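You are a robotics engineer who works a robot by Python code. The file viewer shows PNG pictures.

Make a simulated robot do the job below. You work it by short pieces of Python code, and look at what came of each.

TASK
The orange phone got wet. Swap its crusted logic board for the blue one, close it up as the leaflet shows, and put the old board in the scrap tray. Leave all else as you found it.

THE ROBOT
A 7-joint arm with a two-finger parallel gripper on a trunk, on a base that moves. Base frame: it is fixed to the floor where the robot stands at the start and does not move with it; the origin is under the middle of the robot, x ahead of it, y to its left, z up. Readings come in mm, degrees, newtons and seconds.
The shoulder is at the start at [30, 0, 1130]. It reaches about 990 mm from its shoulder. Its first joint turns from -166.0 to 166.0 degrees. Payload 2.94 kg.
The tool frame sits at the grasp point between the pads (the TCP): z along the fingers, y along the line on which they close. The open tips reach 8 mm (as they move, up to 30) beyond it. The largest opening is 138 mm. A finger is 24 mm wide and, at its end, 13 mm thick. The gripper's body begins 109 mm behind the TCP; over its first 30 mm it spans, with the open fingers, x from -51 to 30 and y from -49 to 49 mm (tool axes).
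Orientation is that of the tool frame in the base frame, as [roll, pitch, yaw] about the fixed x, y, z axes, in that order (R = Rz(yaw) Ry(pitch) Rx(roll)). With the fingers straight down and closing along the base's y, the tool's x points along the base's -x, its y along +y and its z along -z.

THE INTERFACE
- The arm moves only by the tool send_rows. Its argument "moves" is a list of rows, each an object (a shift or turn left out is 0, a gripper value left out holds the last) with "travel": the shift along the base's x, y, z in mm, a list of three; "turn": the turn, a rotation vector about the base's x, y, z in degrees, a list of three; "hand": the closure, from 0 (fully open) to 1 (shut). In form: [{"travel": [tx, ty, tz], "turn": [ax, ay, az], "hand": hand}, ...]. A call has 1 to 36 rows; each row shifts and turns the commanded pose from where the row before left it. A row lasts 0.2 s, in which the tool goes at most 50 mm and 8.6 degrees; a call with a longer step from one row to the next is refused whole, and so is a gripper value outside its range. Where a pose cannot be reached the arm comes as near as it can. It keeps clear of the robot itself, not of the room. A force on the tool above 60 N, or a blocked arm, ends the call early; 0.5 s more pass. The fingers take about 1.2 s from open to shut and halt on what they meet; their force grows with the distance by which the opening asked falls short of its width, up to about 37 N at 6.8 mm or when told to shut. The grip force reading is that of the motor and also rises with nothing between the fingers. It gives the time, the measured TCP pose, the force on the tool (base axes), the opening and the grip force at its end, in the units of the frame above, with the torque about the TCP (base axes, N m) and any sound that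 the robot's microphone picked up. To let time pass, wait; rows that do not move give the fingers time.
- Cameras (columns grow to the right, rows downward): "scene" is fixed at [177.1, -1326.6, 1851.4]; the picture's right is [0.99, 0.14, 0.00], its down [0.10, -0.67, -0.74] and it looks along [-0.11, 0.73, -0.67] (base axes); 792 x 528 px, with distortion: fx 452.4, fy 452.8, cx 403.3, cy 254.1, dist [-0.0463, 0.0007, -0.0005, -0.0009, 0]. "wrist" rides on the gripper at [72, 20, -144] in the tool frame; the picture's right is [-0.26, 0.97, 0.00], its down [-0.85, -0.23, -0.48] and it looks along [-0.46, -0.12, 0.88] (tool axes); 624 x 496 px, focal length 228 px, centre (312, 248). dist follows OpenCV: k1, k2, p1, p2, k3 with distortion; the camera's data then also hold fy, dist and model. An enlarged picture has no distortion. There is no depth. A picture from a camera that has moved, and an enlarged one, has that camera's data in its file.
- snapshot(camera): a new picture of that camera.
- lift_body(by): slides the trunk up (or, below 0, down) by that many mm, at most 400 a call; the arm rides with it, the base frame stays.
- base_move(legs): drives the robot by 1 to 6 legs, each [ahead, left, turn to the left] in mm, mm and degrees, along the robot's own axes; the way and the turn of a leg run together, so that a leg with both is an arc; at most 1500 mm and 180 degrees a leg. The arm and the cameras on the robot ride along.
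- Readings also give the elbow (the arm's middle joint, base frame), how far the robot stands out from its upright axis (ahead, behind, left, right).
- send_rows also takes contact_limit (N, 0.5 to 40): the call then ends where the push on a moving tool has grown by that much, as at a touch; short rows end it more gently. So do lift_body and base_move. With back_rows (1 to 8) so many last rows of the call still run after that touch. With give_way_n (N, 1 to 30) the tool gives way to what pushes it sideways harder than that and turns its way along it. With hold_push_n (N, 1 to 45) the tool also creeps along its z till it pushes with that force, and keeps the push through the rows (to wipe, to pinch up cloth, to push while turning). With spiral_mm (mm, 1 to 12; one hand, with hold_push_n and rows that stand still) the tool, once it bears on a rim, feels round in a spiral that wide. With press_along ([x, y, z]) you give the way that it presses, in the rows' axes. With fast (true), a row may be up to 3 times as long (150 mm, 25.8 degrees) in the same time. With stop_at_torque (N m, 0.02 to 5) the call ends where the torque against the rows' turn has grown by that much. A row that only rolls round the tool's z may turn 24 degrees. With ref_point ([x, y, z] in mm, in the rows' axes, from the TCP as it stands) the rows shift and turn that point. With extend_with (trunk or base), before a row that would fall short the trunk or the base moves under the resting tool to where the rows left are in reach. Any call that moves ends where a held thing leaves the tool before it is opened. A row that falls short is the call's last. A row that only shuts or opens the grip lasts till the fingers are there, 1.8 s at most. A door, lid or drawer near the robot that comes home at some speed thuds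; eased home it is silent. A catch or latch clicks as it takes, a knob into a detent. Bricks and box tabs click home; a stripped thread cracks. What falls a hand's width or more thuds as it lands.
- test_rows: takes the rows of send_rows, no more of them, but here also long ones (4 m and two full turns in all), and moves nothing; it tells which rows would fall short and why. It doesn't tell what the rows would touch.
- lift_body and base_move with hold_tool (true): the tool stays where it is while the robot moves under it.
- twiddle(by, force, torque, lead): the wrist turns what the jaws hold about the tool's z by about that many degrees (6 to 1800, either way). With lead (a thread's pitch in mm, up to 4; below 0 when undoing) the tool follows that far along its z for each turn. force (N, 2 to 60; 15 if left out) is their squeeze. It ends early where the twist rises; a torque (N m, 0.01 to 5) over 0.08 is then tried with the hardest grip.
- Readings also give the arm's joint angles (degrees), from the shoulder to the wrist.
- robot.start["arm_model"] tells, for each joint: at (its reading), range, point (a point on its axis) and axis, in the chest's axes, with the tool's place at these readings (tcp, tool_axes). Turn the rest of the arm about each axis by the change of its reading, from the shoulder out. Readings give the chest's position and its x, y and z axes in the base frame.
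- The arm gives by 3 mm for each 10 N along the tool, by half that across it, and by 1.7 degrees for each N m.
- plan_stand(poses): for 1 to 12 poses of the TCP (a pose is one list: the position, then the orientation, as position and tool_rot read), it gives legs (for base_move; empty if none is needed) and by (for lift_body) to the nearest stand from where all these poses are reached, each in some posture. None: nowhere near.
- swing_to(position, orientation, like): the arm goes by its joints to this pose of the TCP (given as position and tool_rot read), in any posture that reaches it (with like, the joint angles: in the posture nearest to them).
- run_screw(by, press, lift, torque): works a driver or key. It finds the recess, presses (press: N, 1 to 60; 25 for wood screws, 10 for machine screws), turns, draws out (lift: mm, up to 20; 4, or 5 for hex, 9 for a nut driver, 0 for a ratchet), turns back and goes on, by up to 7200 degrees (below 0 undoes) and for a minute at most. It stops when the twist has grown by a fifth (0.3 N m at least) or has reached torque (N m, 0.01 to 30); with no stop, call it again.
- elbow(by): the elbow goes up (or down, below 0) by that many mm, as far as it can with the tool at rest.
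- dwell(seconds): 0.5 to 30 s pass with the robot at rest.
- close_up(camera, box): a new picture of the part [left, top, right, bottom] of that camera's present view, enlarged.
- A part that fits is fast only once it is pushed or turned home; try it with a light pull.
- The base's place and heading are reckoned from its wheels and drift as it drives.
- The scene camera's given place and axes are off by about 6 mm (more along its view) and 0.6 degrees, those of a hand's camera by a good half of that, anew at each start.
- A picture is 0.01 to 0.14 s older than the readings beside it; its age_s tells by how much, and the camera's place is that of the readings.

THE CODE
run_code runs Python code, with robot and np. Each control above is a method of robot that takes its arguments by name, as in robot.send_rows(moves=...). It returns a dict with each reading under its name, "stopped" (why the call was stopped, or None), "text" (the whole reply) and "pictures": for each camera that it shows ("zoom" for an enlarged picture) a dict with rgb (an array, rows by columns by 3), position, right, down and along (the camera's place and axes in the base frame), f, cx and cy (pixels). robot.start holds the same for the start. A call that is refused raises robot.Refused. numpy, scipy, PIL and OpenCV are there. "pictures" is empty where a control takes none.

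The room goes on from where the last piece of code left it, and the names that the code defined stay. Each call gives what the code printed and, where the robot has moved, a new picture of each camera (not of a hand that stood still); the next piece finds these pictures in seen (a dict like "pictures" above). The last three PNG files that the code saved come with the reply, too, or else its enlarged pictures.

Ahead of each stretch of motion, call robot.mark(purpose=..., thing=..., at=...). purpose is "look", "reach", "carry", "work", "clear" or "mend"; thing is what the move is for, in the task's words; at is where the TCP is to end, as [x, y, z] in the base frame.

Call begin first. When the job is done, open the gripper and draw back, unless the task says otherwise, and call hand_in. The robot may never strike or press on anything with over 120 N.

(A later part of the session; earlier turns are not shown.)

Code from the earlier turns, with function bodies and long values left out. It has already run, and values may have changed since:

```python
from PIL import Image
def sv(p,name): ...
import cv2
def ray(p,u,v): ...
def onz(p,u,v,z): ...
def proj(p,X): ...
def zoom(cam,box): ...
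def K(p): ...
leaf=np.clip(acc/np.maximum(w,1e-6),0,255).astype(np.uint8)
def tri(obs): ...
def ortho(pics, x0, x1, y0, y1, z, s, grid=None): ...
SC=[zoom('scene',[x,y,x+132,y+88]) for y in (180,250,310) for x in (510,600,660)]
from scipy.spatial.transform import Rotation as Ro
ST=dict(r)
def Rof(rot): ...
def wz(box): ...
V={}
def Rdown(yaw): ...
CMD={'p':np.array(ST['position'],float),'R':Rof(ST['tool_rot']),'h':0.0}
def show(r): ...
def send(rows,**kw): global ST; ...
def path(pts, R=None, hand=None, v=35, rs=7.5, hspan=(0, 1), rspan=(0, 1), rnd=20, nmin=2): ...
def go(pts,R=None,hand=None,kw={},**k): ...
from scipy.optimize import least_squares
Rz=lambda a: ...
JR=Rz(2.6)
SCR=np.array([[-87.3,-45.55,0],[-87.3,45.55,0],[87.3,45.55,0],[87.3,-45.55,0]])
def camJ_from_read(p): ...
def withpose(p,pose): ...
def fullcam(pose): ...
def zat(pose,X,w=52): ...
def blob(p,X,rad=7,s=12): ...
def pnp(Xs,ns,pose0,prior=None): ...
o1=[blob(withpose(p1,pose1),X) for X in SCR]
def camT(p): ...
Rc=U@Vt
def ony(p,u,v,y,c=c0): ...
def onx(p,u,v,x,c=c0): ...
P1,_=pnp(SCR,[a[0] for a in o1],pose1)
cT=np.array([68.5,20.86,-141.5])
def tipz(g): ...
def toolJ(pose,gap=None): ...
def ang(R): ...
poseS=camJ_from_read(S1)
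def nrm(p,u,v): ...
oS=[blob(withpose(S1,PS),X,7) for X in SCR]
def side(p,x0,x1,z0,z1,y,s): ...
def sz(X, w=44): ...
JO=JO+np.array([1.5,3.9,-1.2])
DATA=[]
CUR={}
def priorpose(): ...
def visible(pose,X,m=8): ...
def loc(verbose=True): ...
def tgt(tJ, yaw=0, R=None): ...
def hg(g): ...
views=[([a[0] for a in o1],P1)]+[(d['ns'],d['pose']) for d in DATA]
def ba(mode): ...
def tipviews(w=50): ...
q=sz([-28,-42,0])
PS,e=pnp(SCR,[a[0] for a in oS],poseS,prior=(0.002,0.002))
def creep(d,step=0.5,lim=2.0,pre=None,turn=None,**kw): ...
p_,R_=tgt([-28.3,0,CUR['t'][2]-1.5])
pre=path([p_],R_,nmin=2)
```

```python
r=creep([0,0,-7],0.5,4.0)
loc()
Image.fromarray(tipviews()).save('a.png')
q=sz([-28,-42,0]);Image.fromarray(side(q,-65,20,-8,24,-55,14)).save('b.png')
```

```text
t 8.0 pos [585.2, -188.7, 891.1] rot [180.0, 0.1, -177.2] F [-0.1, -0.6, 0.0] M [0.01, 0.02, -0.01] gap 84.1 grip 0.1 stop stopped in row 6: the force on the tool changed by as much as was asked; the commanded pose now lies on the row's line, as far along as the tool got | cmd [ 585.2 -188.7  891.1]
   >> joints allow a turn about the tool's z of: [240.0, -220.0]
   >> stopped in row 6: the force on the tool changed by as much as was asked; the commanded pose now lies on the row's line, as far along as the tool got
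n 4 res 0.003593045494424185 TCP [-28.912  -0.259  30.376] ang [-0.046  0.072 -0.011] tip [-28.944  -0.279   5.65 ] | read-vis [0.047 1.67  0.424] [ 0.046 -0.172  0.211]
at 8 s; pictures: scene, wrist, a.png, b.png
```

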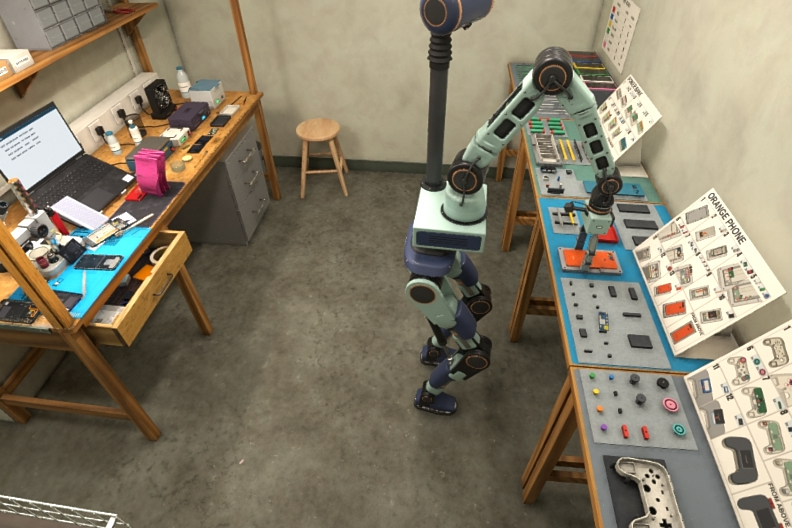

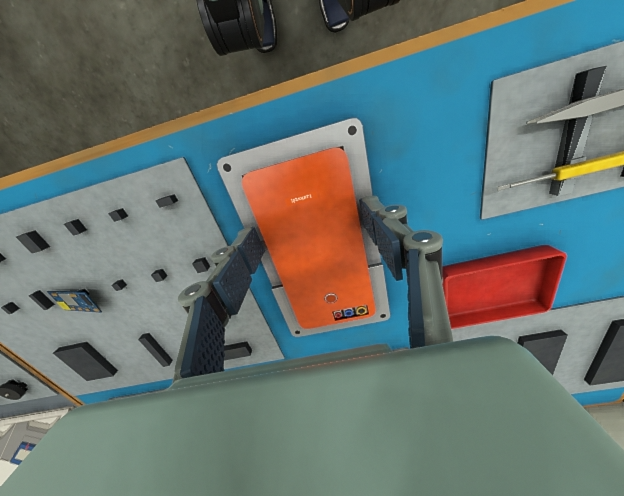

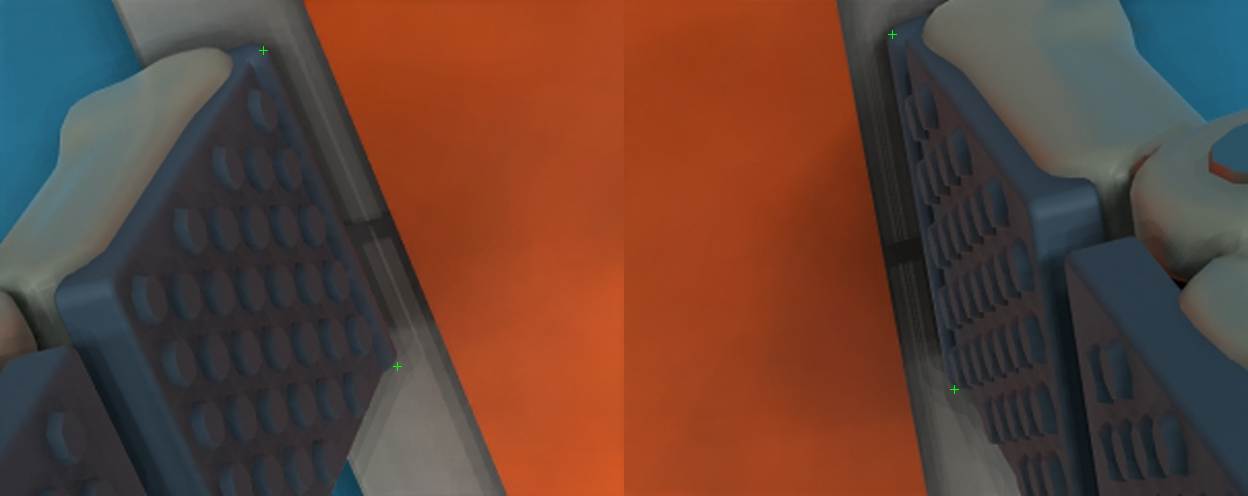

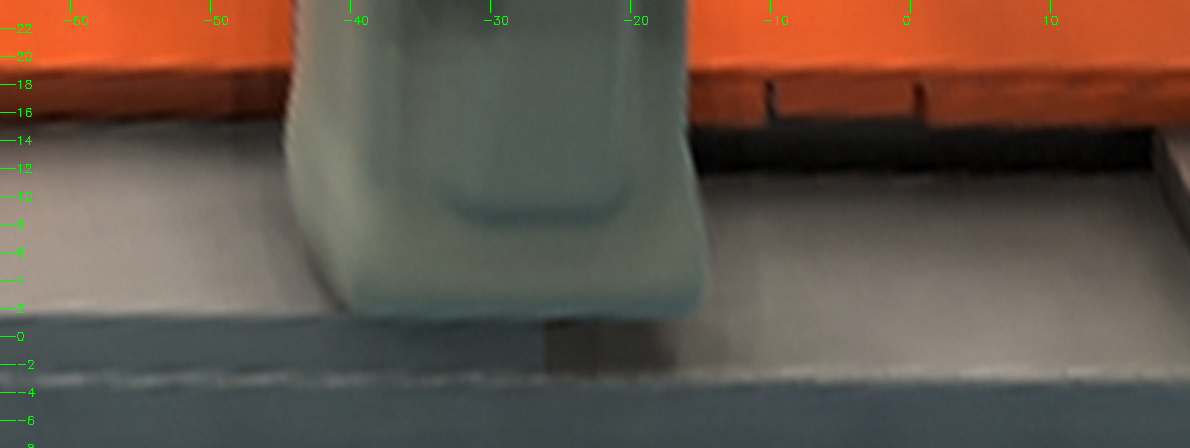

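```python
cT=np.array([70.1,21.4,-147.15])
t_old=CUR['t'].copy();t,R,tip=toolJ(CUR['pose']);CUR.update(t=t,R=R,tip=tip);print(t,tip)
JO=JO+JR@(t_old-t)+JR@np.array([0,1.0,0.4])
p_,R_=tgt([-27.5,0,t[2]+2.0])
robot.mark(purpose='reach',thing='back cover of the orange phone',at=p_.tolist())
rows=path([p_],R_,nmin=2)+[{'hand':hg(78)},{'hand':hg(74)},{}]
r=send(rows)
loc()
Image.fromarray(tipviews()).save('a.png')
q=sz([-28,-42,0]);Image.fromarray(side(q,-65,20,-8,24,-55,14)).save('b.png')
```

```text
[-27.32   -0.804  24.725] [-27.351  -0.823  -0.002]
t 9.3 pos [584.6, -188.7, 893.3] rot [180.0, 0.2, -177.2] F [-0.2, 0.6, -0.1] M [0.01, -0.01, -0.01] gap 76.9 grip 10.5 stop None | cmd [ 584.983 -187.905  893.1  ]
   >> mean force: [0.05, 0.05, -0.07]
   >> joints allow a turn about the tool's z of: [240.0, -220.0]
n 4 res 0.0030799337002455074 TCP [-27.522   0.282  26.826] ang [-0.031  0.041  0.007] tip [-27.54    0.268   0.829] | read-vis [-0.351 -0.389  0.123] [ 0.031 -0.241  0.193]
at 9 s; pictures: scene, wrist, a.png, b.png
```

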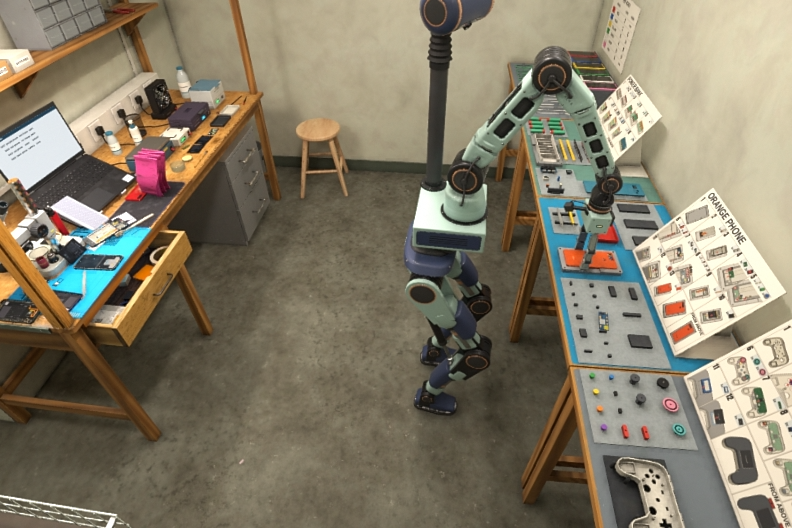

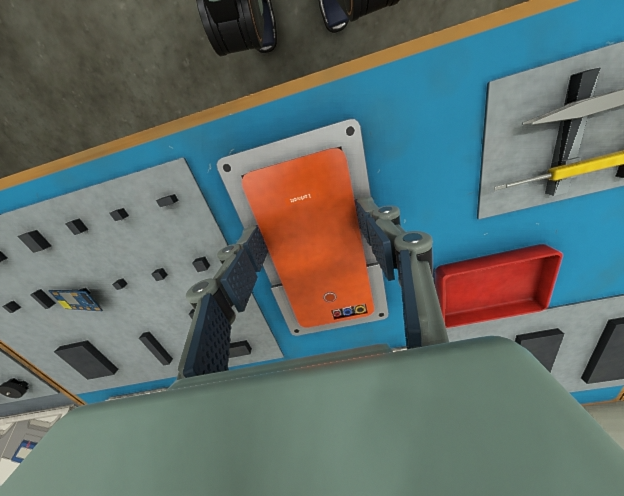

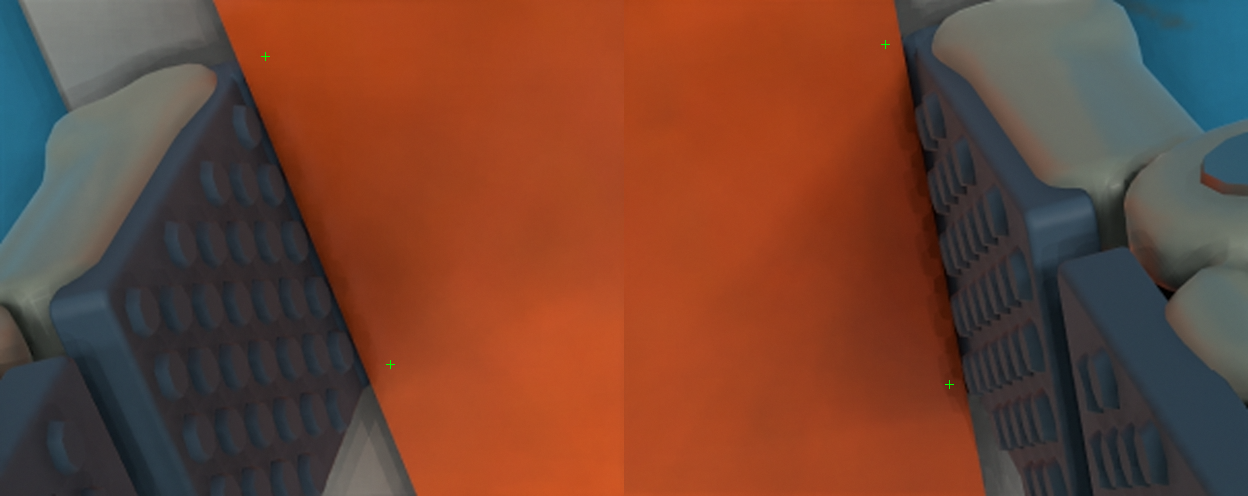

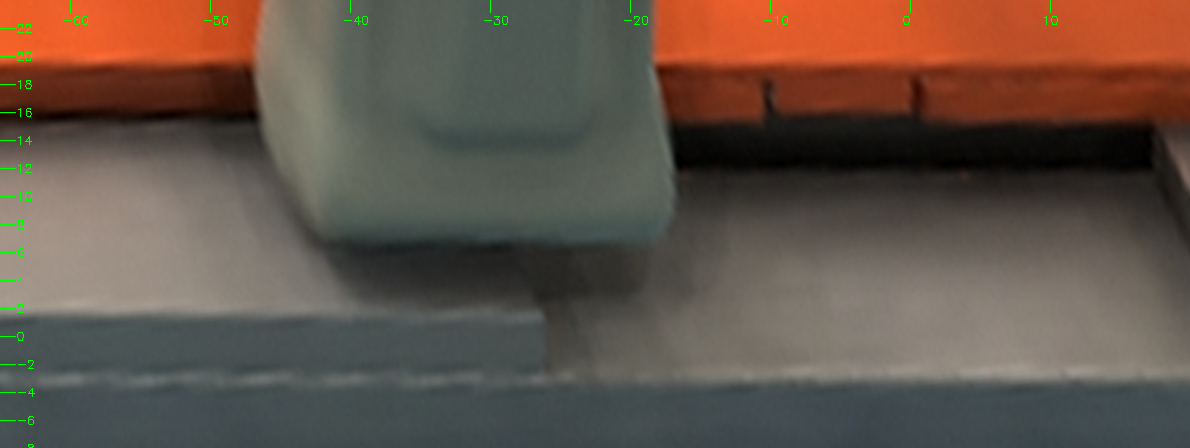

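```python
REF={}
REF['cover']=dict(pose=CUR['pose'],t=CUR['t'].copy(),R=CUR['R'].copy(),pics=[zat(CUR['pose'],X,70) for X in ([65,15,4.7],[65,-20,4.7],[-60,20,4.7],[-60,-20,4.7])])
robot.mark(purpose='work',thing='back cover of the orange phone',at=(CMD['p']+[0,0,10]).tolist())
rows=[{'hand':hg(70.5)}]+[{'travel':[0,0,1.0]} for _ in range(10)]+[{},{},{}]
r=send(rows,contact_limit=20)
loc()
sv(wz([200,100,420,345]),'a.png')
q=sz([0,-42,5],70);sv(q,'b.png')
```

```text
t 12.5 pos [583.8, -189.3, 901.7] rot [180.0, 0.1, -177.2] F [-0.3, 0.7, -1.4] M [0.01, 0.04, -0.02] gap 76.9 grip 27.9 stop None | cmd [ 584.983 -187.905  903.1  ]
   >> mean force: [0.03, 0.04, -1.3]
   >> joints allow a turn about the tool's z of: [240.0, -220.0]
n 4 res 0.09349558772039901 TCP [-27.931   0.013  36.439] ang [0.047 0.163 0.04 ] tip [-28.006   0.035  10.443] | read-vis [-0.767 -0.683 -1.091] [-0.047 -0.263  0.16 ]
at 13 s; pictures: scene, wrist, a.png, b.png
```

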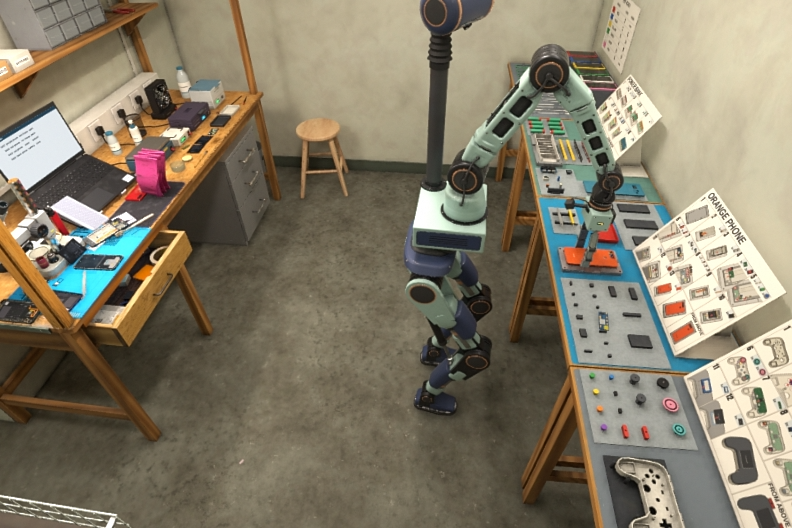

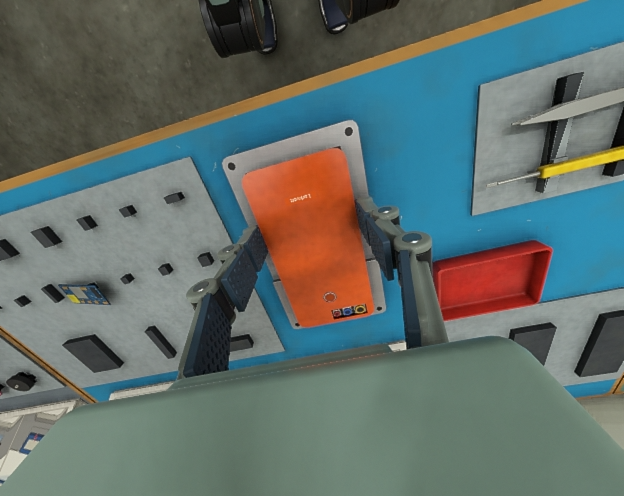

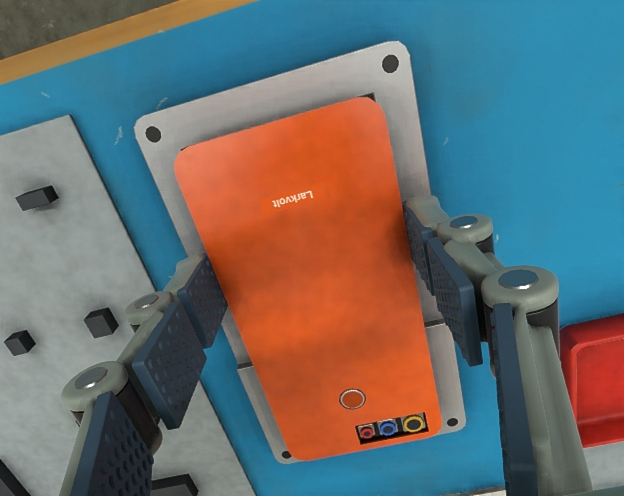

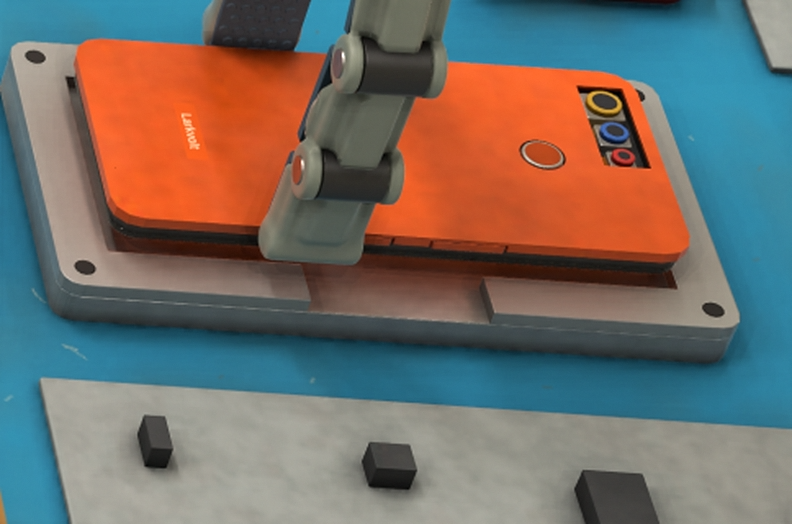

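```python
qs=[sz([x,-39,8],40) for x in (-65,0,65)]
Image.fromarray(np.vstack([np.hstack([qs[0]['rgb'],qs[2]['rgb']]),np.hstack([qs[1]['rgb'],qs[1]['rgb']*0])])).save('a.png')
Image.fromarray(cv2.resize(leaf[150:590,420:1190],None,fx=2.2,fy=2.2,interpolation=cv2.INTER_CUBIC)).save('b.png')
Image.fromarray(cv2.resize(np.hstack([leaf[150:590,1185:1955],leaf[590:1030,35:420]]),None,fx=1.7,fy=1.7,interpolation=cv2.INTER_CUBIC)).save('c.png')
```

```text
at 13 s; pictures: a.png, b.png, c.png
```

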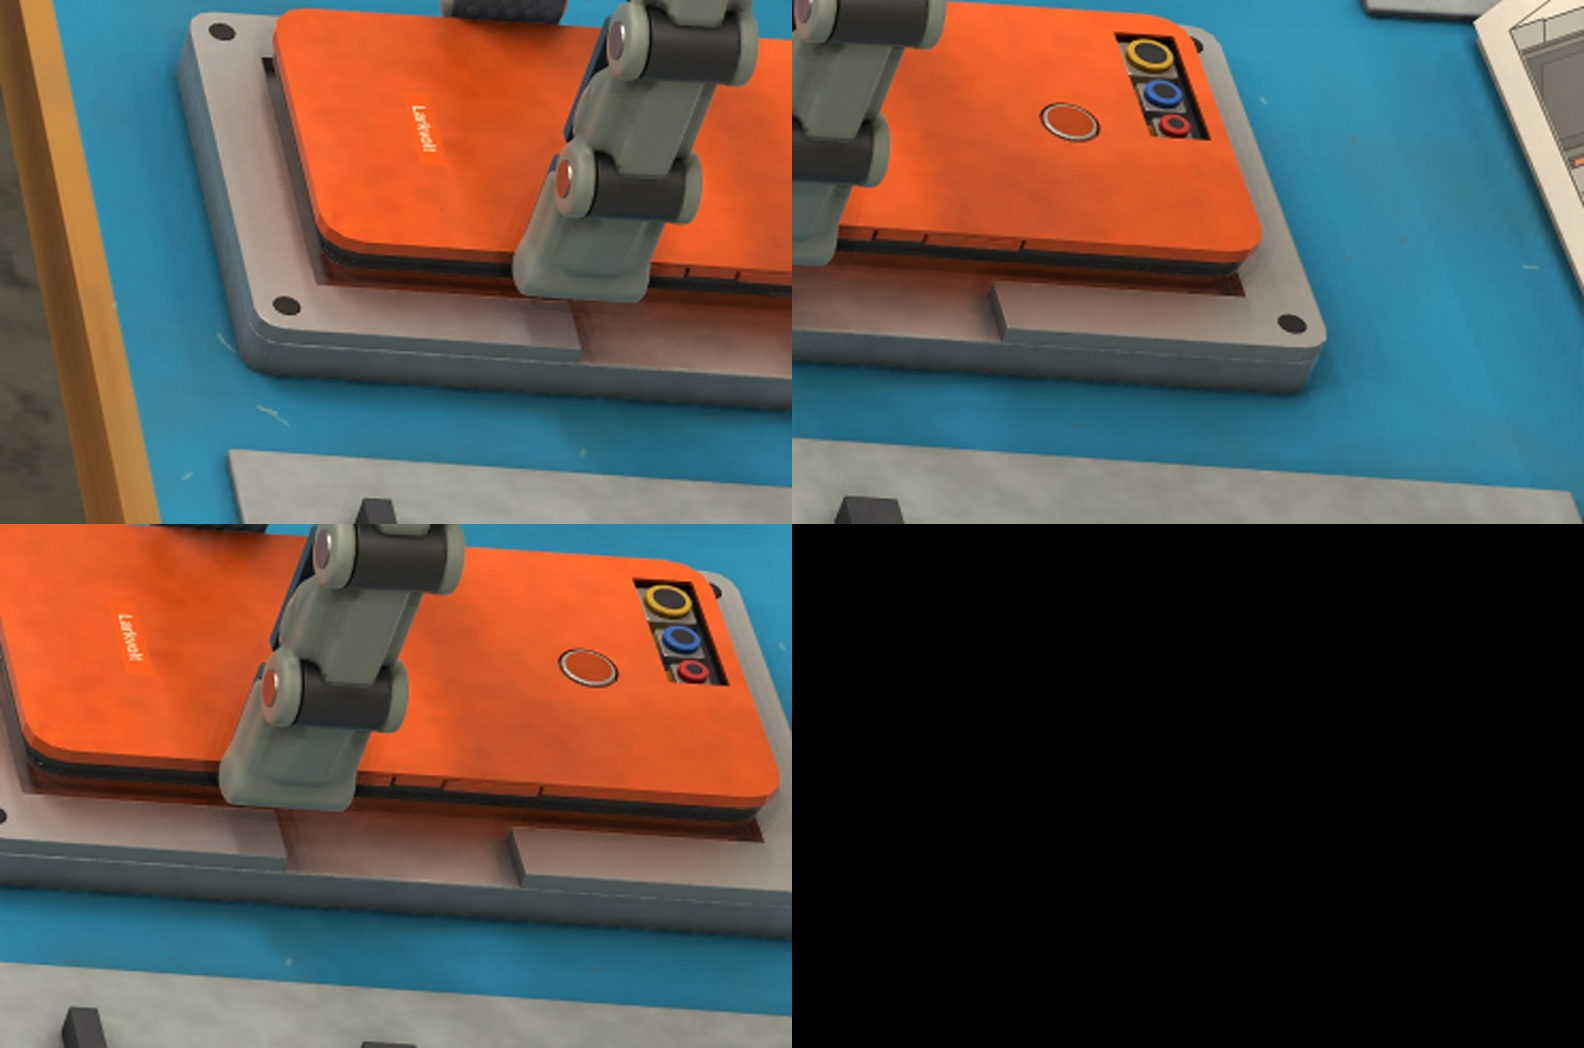

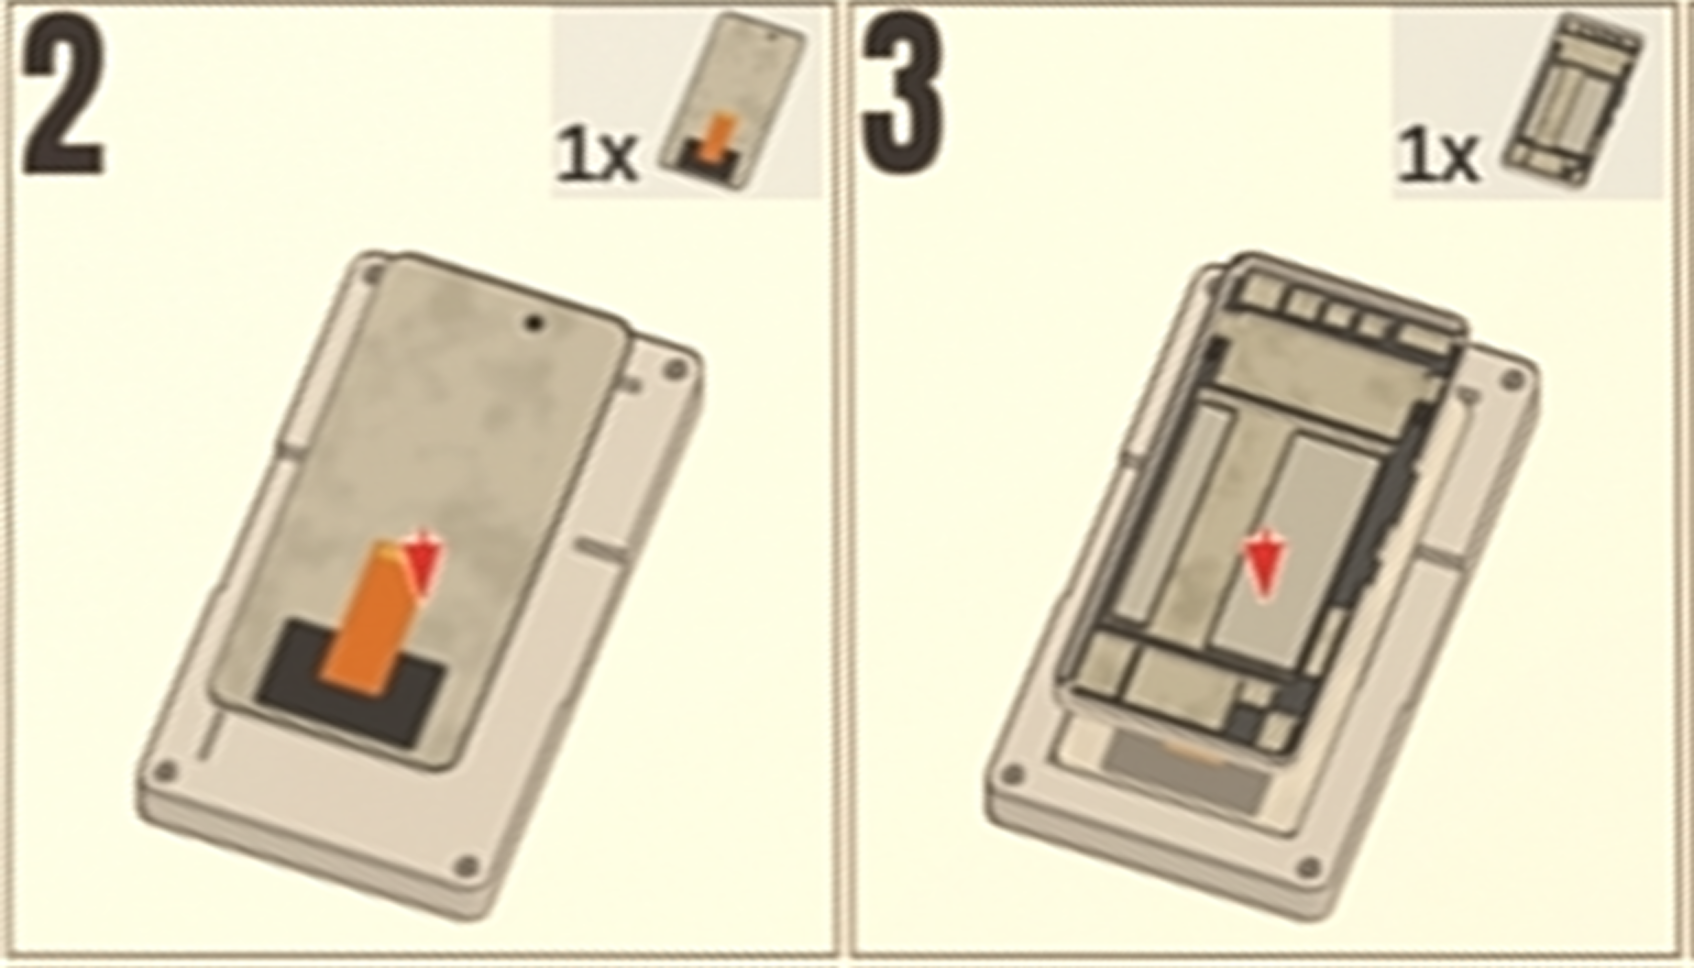

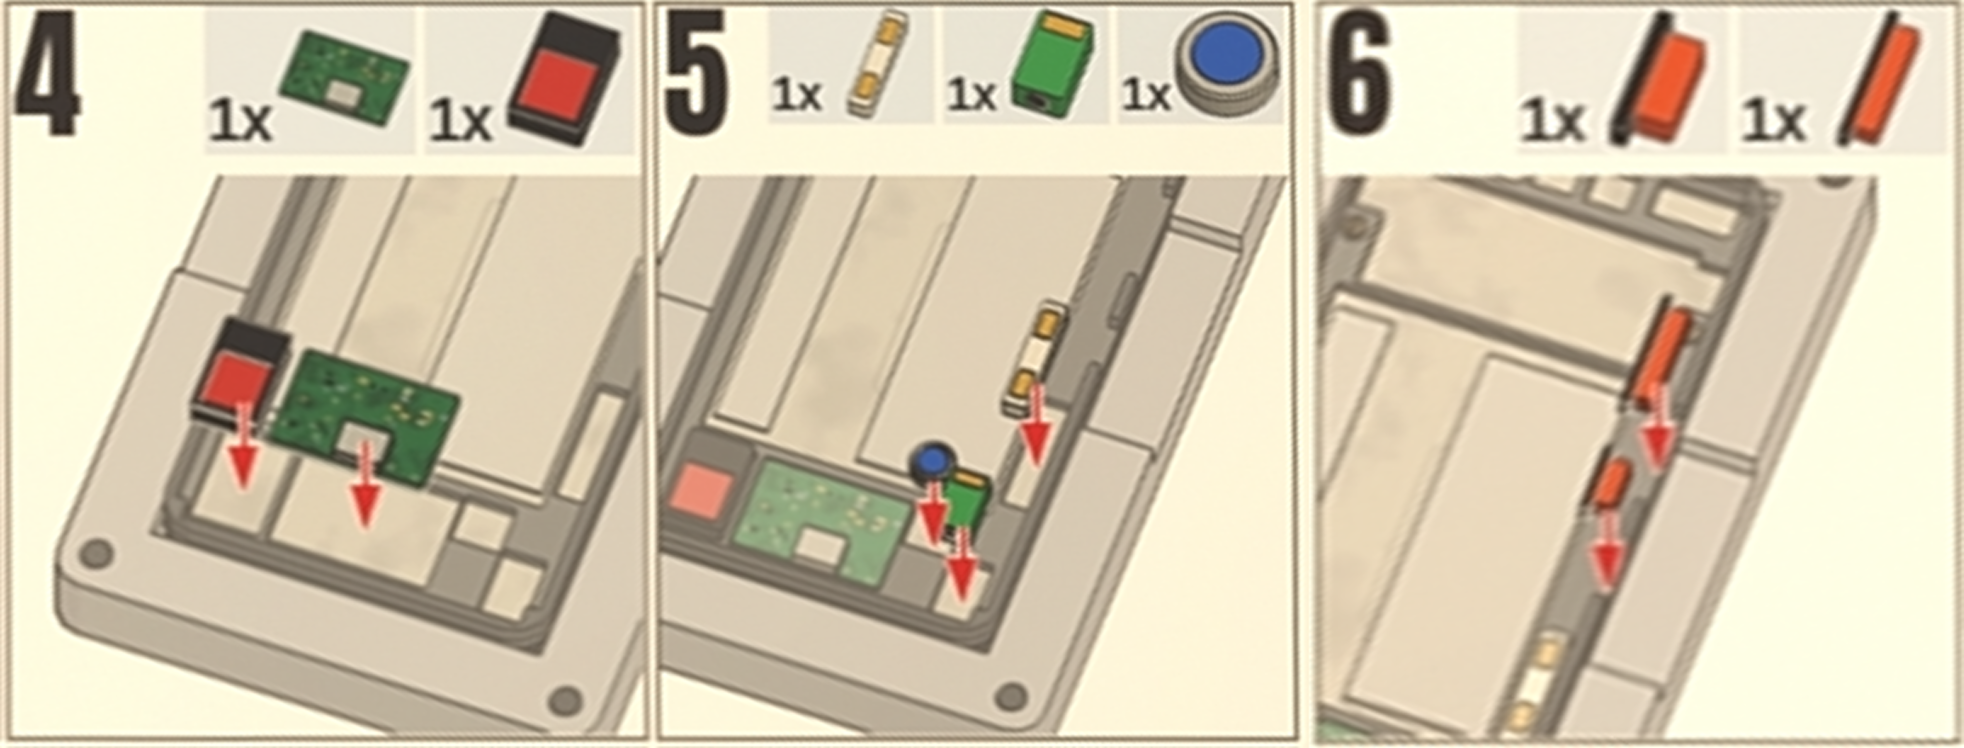

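```python
def blob(p,X,rad=7,s=12):
    im=ortho([p],X[0]-rad,X[0]+rad,X[1]-rad,X[1]+rad,X[2],s).astype(float).mean(2)
    g=cv2.GaussianBlur(im,(0,0),1.5)
    bg=np.percentile(g,70);lo=np.percentile(g,3);th=(bg+lo)/2
    n,lab,stt,cen=cv2.connectedComponentsWithStats((g<th).astype(np.uint8))
    best=None
    for i in range(1,n):
        a=stt[i,4]/s/s
        if 24<a<33:
            cn=max(cv2.findContours((lab==i).astype(np.uint8),cv2.RETR_EXTERNAL,cv2.CHAIN_APPROX_NONE)[0],key=len)[:,0,:]
            rr=np.linalg.norm(cn-cen[i],axis=1)/s
            if rr.max()-rr.min()<0.42: best=i
    if best is None: return None
    c=cen[best];Y=np.array([X[0]+rad-c[1]/s,X[1]+rad-c[0]/s,X[2]])
    uv=proj(p,Y);return np.array([(uv[0]-p['cx'])/p['f'],(uv[1]-p['cy'])/p['f']]),stt[best,4]/s/s
loc()
def same(ref_p):
    # new wrist zoom with the same box as ref_p, resampled on its pixels
    k=228/ref_p['f'];l=312-ref_p['cx']*k;t=248-ref_p['cy']*k;w=624*k;h=496*k
    q=wz([l,t,l+w,t+h]);M=K(q)@np.linalg.inv(K(ref_p))
    q2=dict(ref_p);q2['rgb']=cv2.warpPerspective(q['rgb'],M,(624,496),flags=cv2.INTER_CUBIC|cv2.WARP_INVERSE_MAP,borderMode=cv2.BORDER_REPLICATE);return q2
def blend(a,b):
    ga=a.mean(2);gb=b.mean(2);return np.stack([ga,gb,gb],-1).astype(np.uint8)
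ps=REF['cover']['pics'];nw=[same(p) for p in ps]
Image.fromarray(np.vstack([np.hstack([blend(ps[i]['rgb'],nw[i]['rgb']) for i in (3,2)]),np.hstack([blend(ps[i]['rgb'],nw[i]['rgb']) for i in (1,0)])])).save('a.png')
Image.fromarray(ortho([sz([x,0,0],60) for x in (-50,50)],-100,100,-60,60,0,7,10)).save('b.png')
```

```text
n 3 res 0.0035079223287449723 TCP [-27.967   0.071  36.444] ang [-0.064  0.12   0.011] tip [-28.021   0.041  10.448] | read-vis [-0.732 -0.74  -1.096] [ 0.065 -0.22   0.189]
at 13 s; pictures: a.png, b.png
```

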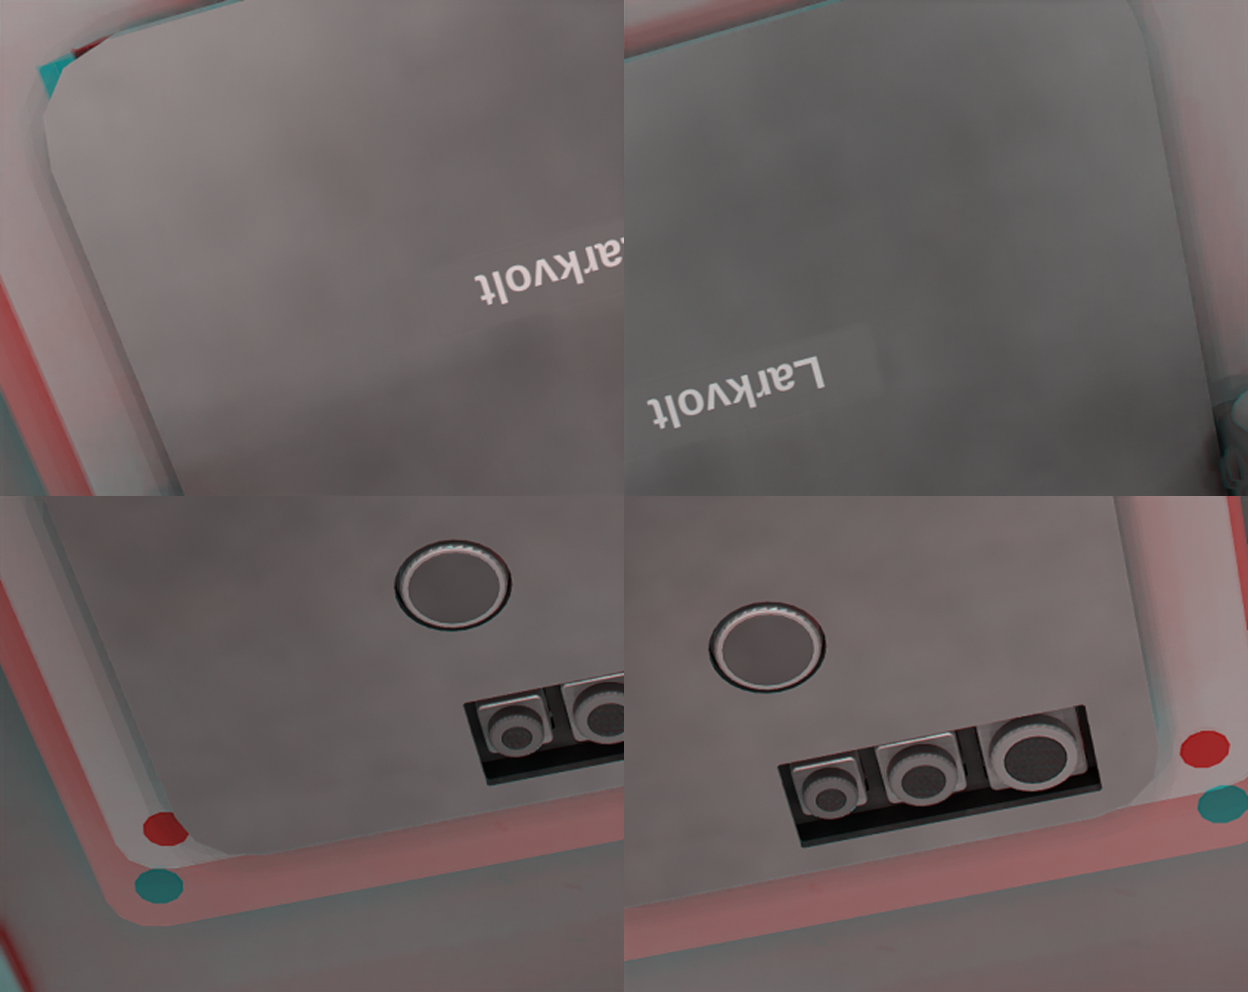

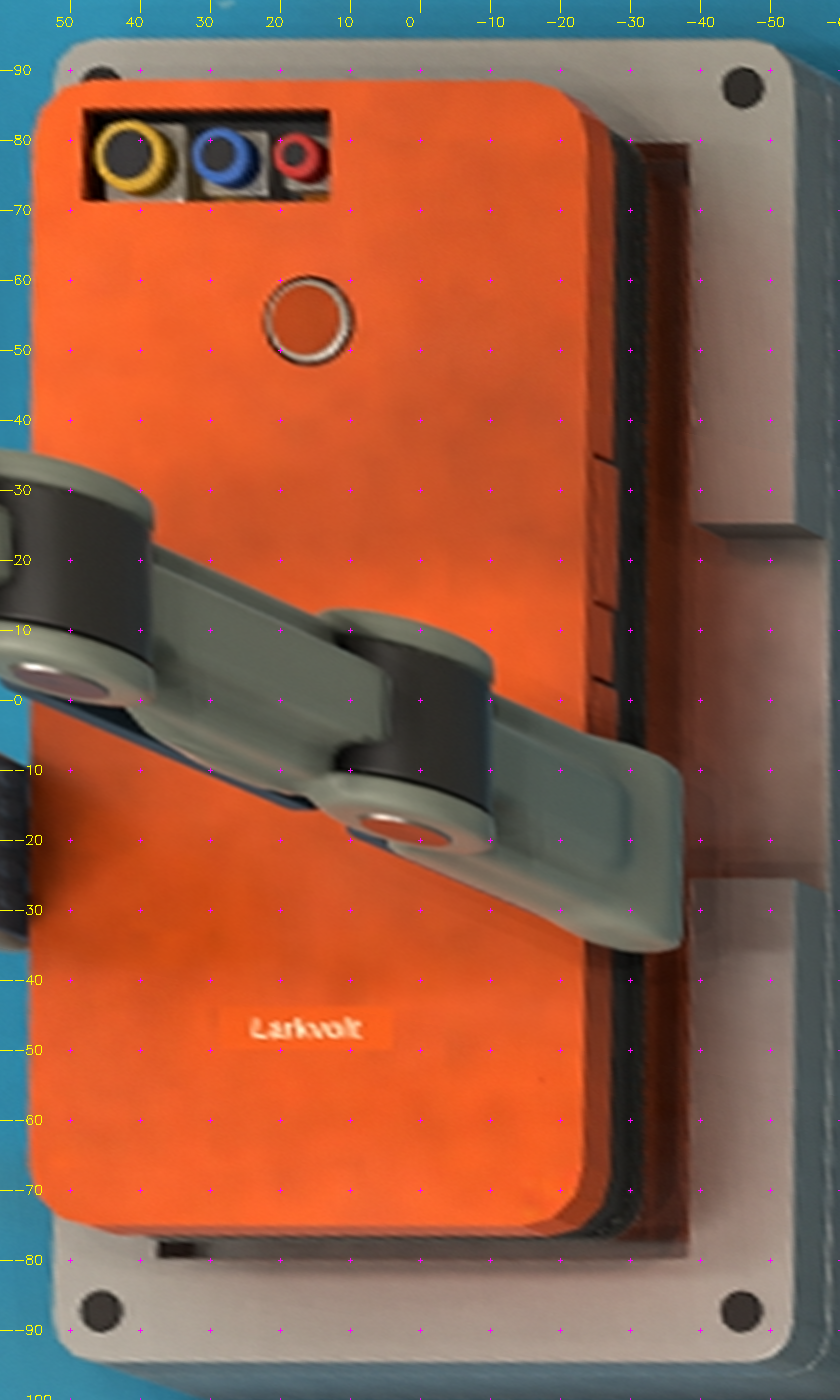

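```python
rf=REF['cover']
p_,R_=tgt(rf['t']+[0,0,5],R=rf['R'])
robot.mark(purpose='mend',thing='orange phone back into its jig',at=(p_-[0,0,5]).tolist())
pre=path([p_],R_,nmin=3)
r=send(pre+[{'travel':[0,0,-0.8]} for _ in range(9)]+[{},{},{}],contact_limit=10)
loc()
q=sz([0,-42,5],70);sv(q,'b.png')
```

```text
t 15.7 pos [584.3, -189.1, 893.5] rot [180.0, 0.2, -177.2] F [-1.2, 0.0, 3.0] M [0.01, -0.01, -0.02] gap 76.9 grip 27.4 stop None | cmd [ 585.418 -187.674  891.282]
   >> mean force: [-0.54, -0.28, 2.42]
   >> joints allow a turn about the tool's z of: [240.0, -220.0]
n 4 res 0.0028982488886311053 TCP [-27.205   0.247  26.856] ang [-0.028  0.002  0.024] tip [-27.206   0.235   0.859] | read-vis [-0.985 -0.74   0.293] [ 0.028 -0.202  0.176]
at 16 s; pictures: scene, wrist, b.png
```

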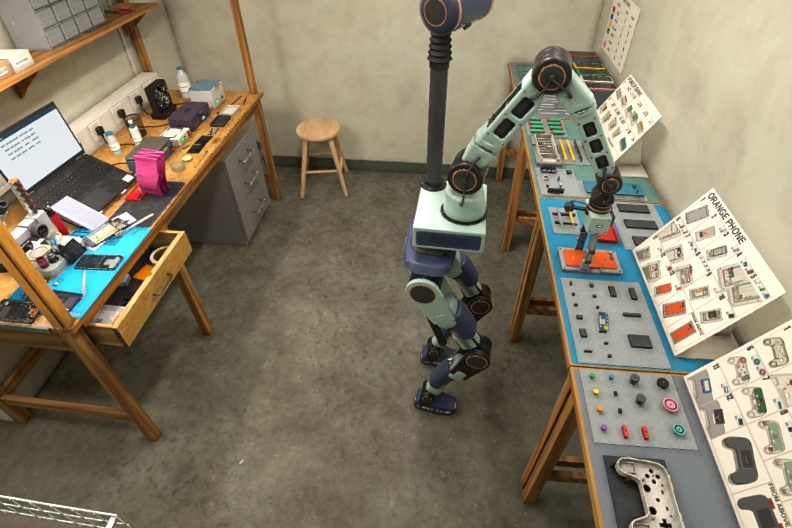

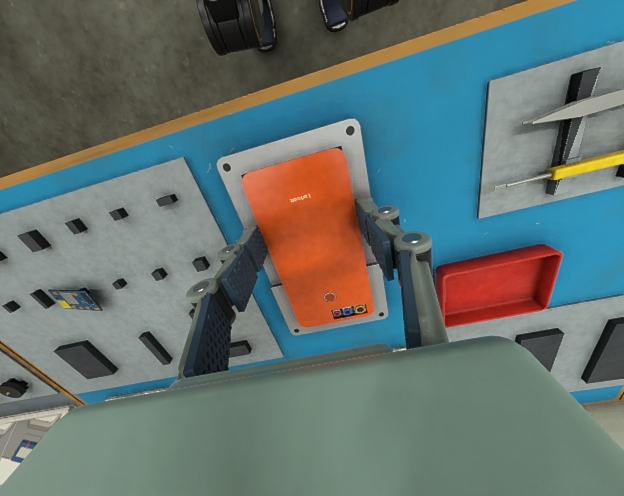

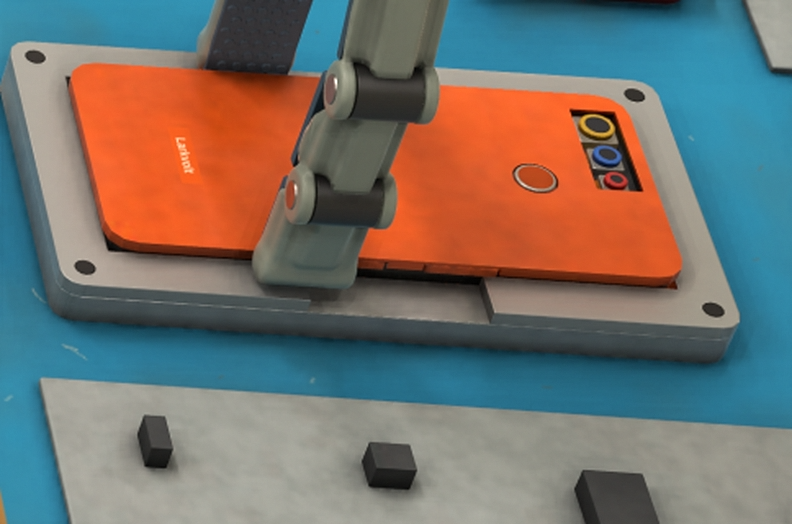

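```python
robot.mark(purpose='work',thing='back cover of the orange phone',at=(CMD['p']+JR@[0,3,4]).tolist())
def rowsJ(d,n): return [{'travel':(JR@np.array(d,float)/n).tolist()} for _ in range(n)]
r=send(rowsJ([-0.3,3.2,1.5],4)+rowsJ([0,0,2.5],4)+[{},{},{}],contact_limit=30)
loc()
q=sz([0,-42,5],70);sv(q,'b.png')
```

```text
t 18.1 pos [584.5, -188.1, 893.9] rot [-179.7, 0.3, -177.2] F [0.6, -6.3, 0.3] M [-0.15, -0.05, 0.06] gap 76.9 grip 28.1 stop None | cmd [ 584.974 -184.49   895.282]
   >> mean force: [0.51, -6.08, 0.25]
   >> joints allow a turn about the tool's z of: [240.0, -220.0]
   >> heard: pop
n 4 res 0.0031423523035382095 TCP [-27.324   1.129  28.754] ang [-0.305 -0.053  0.032] tip [-27.3     0.991   2.758] | read-vis [-0.621 -0.632 -1.206] [ 0.006 -0.247  0.167]
at 18 s; pictures: scene, wrist, b.png
```

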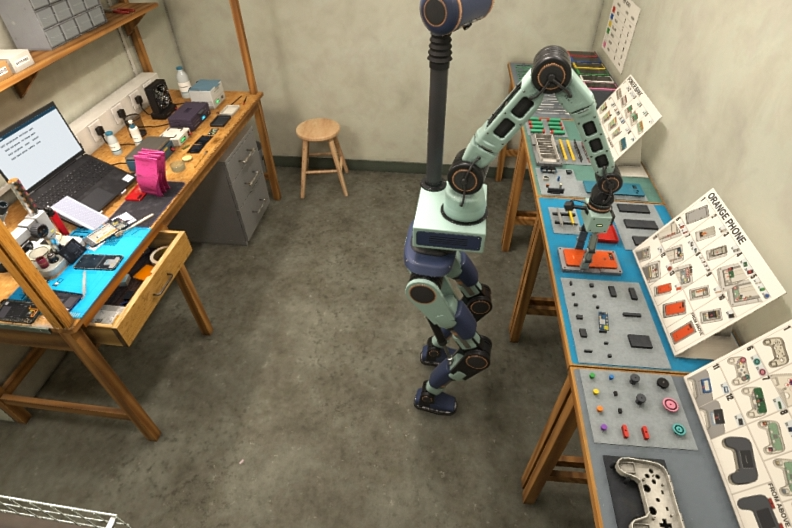

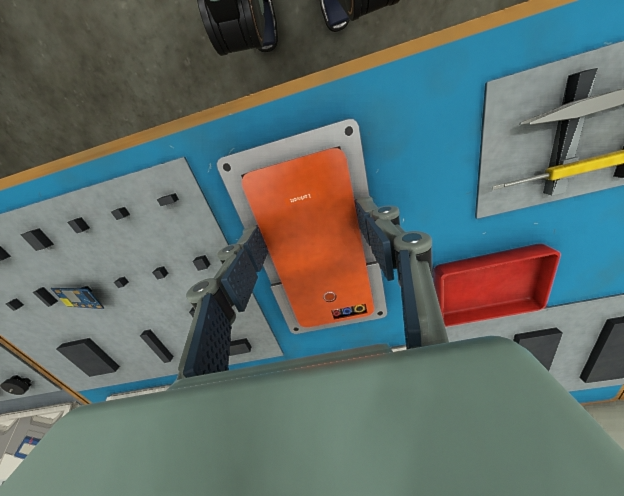

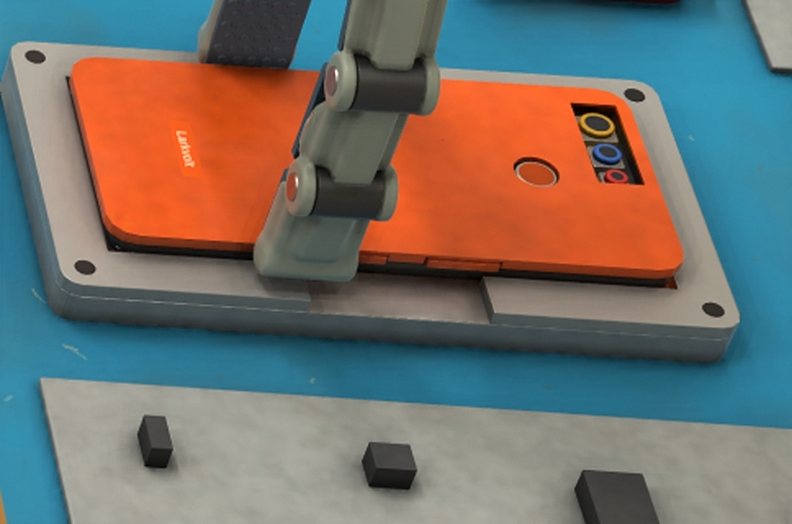

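```python
robot.mark(purpose='carry',thing='back cover',at=(CMD['p']+JR@[0,-3,40]).tolist())
r=send(rowsJ([0,-2.9,0.3],3)+rowsJ([0,0,6],4)+rowsJ([0,0,9],2)+rowsJ([0,0,22],3)+[{},{}],contact_limit=8)
loc()
q=sz([0,-10,15],80);sv(q,'a.png')
ps=REF['cover']['pics'];nw=[same(p) for p in ps]
Image.fromarray(np.vstack([np.hstack([blend(ps[i]['rgb'],nw[i]['rgb']) for i in (3,2)]),np.hstack([blend(ps[i]['rgb'],nw[i]['rgb']) for i in (1,0)])])).save('b.png')
SCj=[withpose(s,PS) for s in SC]
Image.fromarray(np.hstack([ortho(SCj,130,330,70,370,-3,3,20),ortho([withpose(V['v1_big'],P1)],130,330,70,370,-3,3,20)])).save('c.png')
```

```text
t 21.3 pos [584.6, -189.0, 933.1] rot [180.0, 0.2, -177.2] F [0.4, -0.4, 0.5] M [0.01, -0.02, 0.03] gap 76.9 grip 27.5 stop None | cmd [ 585.105 -187.387  932.582]
   >> mean force: [0.17, 0.04, 0.28]
   >> joints allow a turn about the tool's z of: [240.0, -220.0]
n 2 res 0.002121726102816579 TCP [-28.399   0.557  66.989] ang [ 0.029 -0.193  0.006] tip [-28.311   0.571  40.992] | read-vis [ 0.513 -0.964 -0.24 ] [-0.029 -0.007  0.194]
at 21 s; pictures: scene, wrist, a.png, b.png, c.png
```

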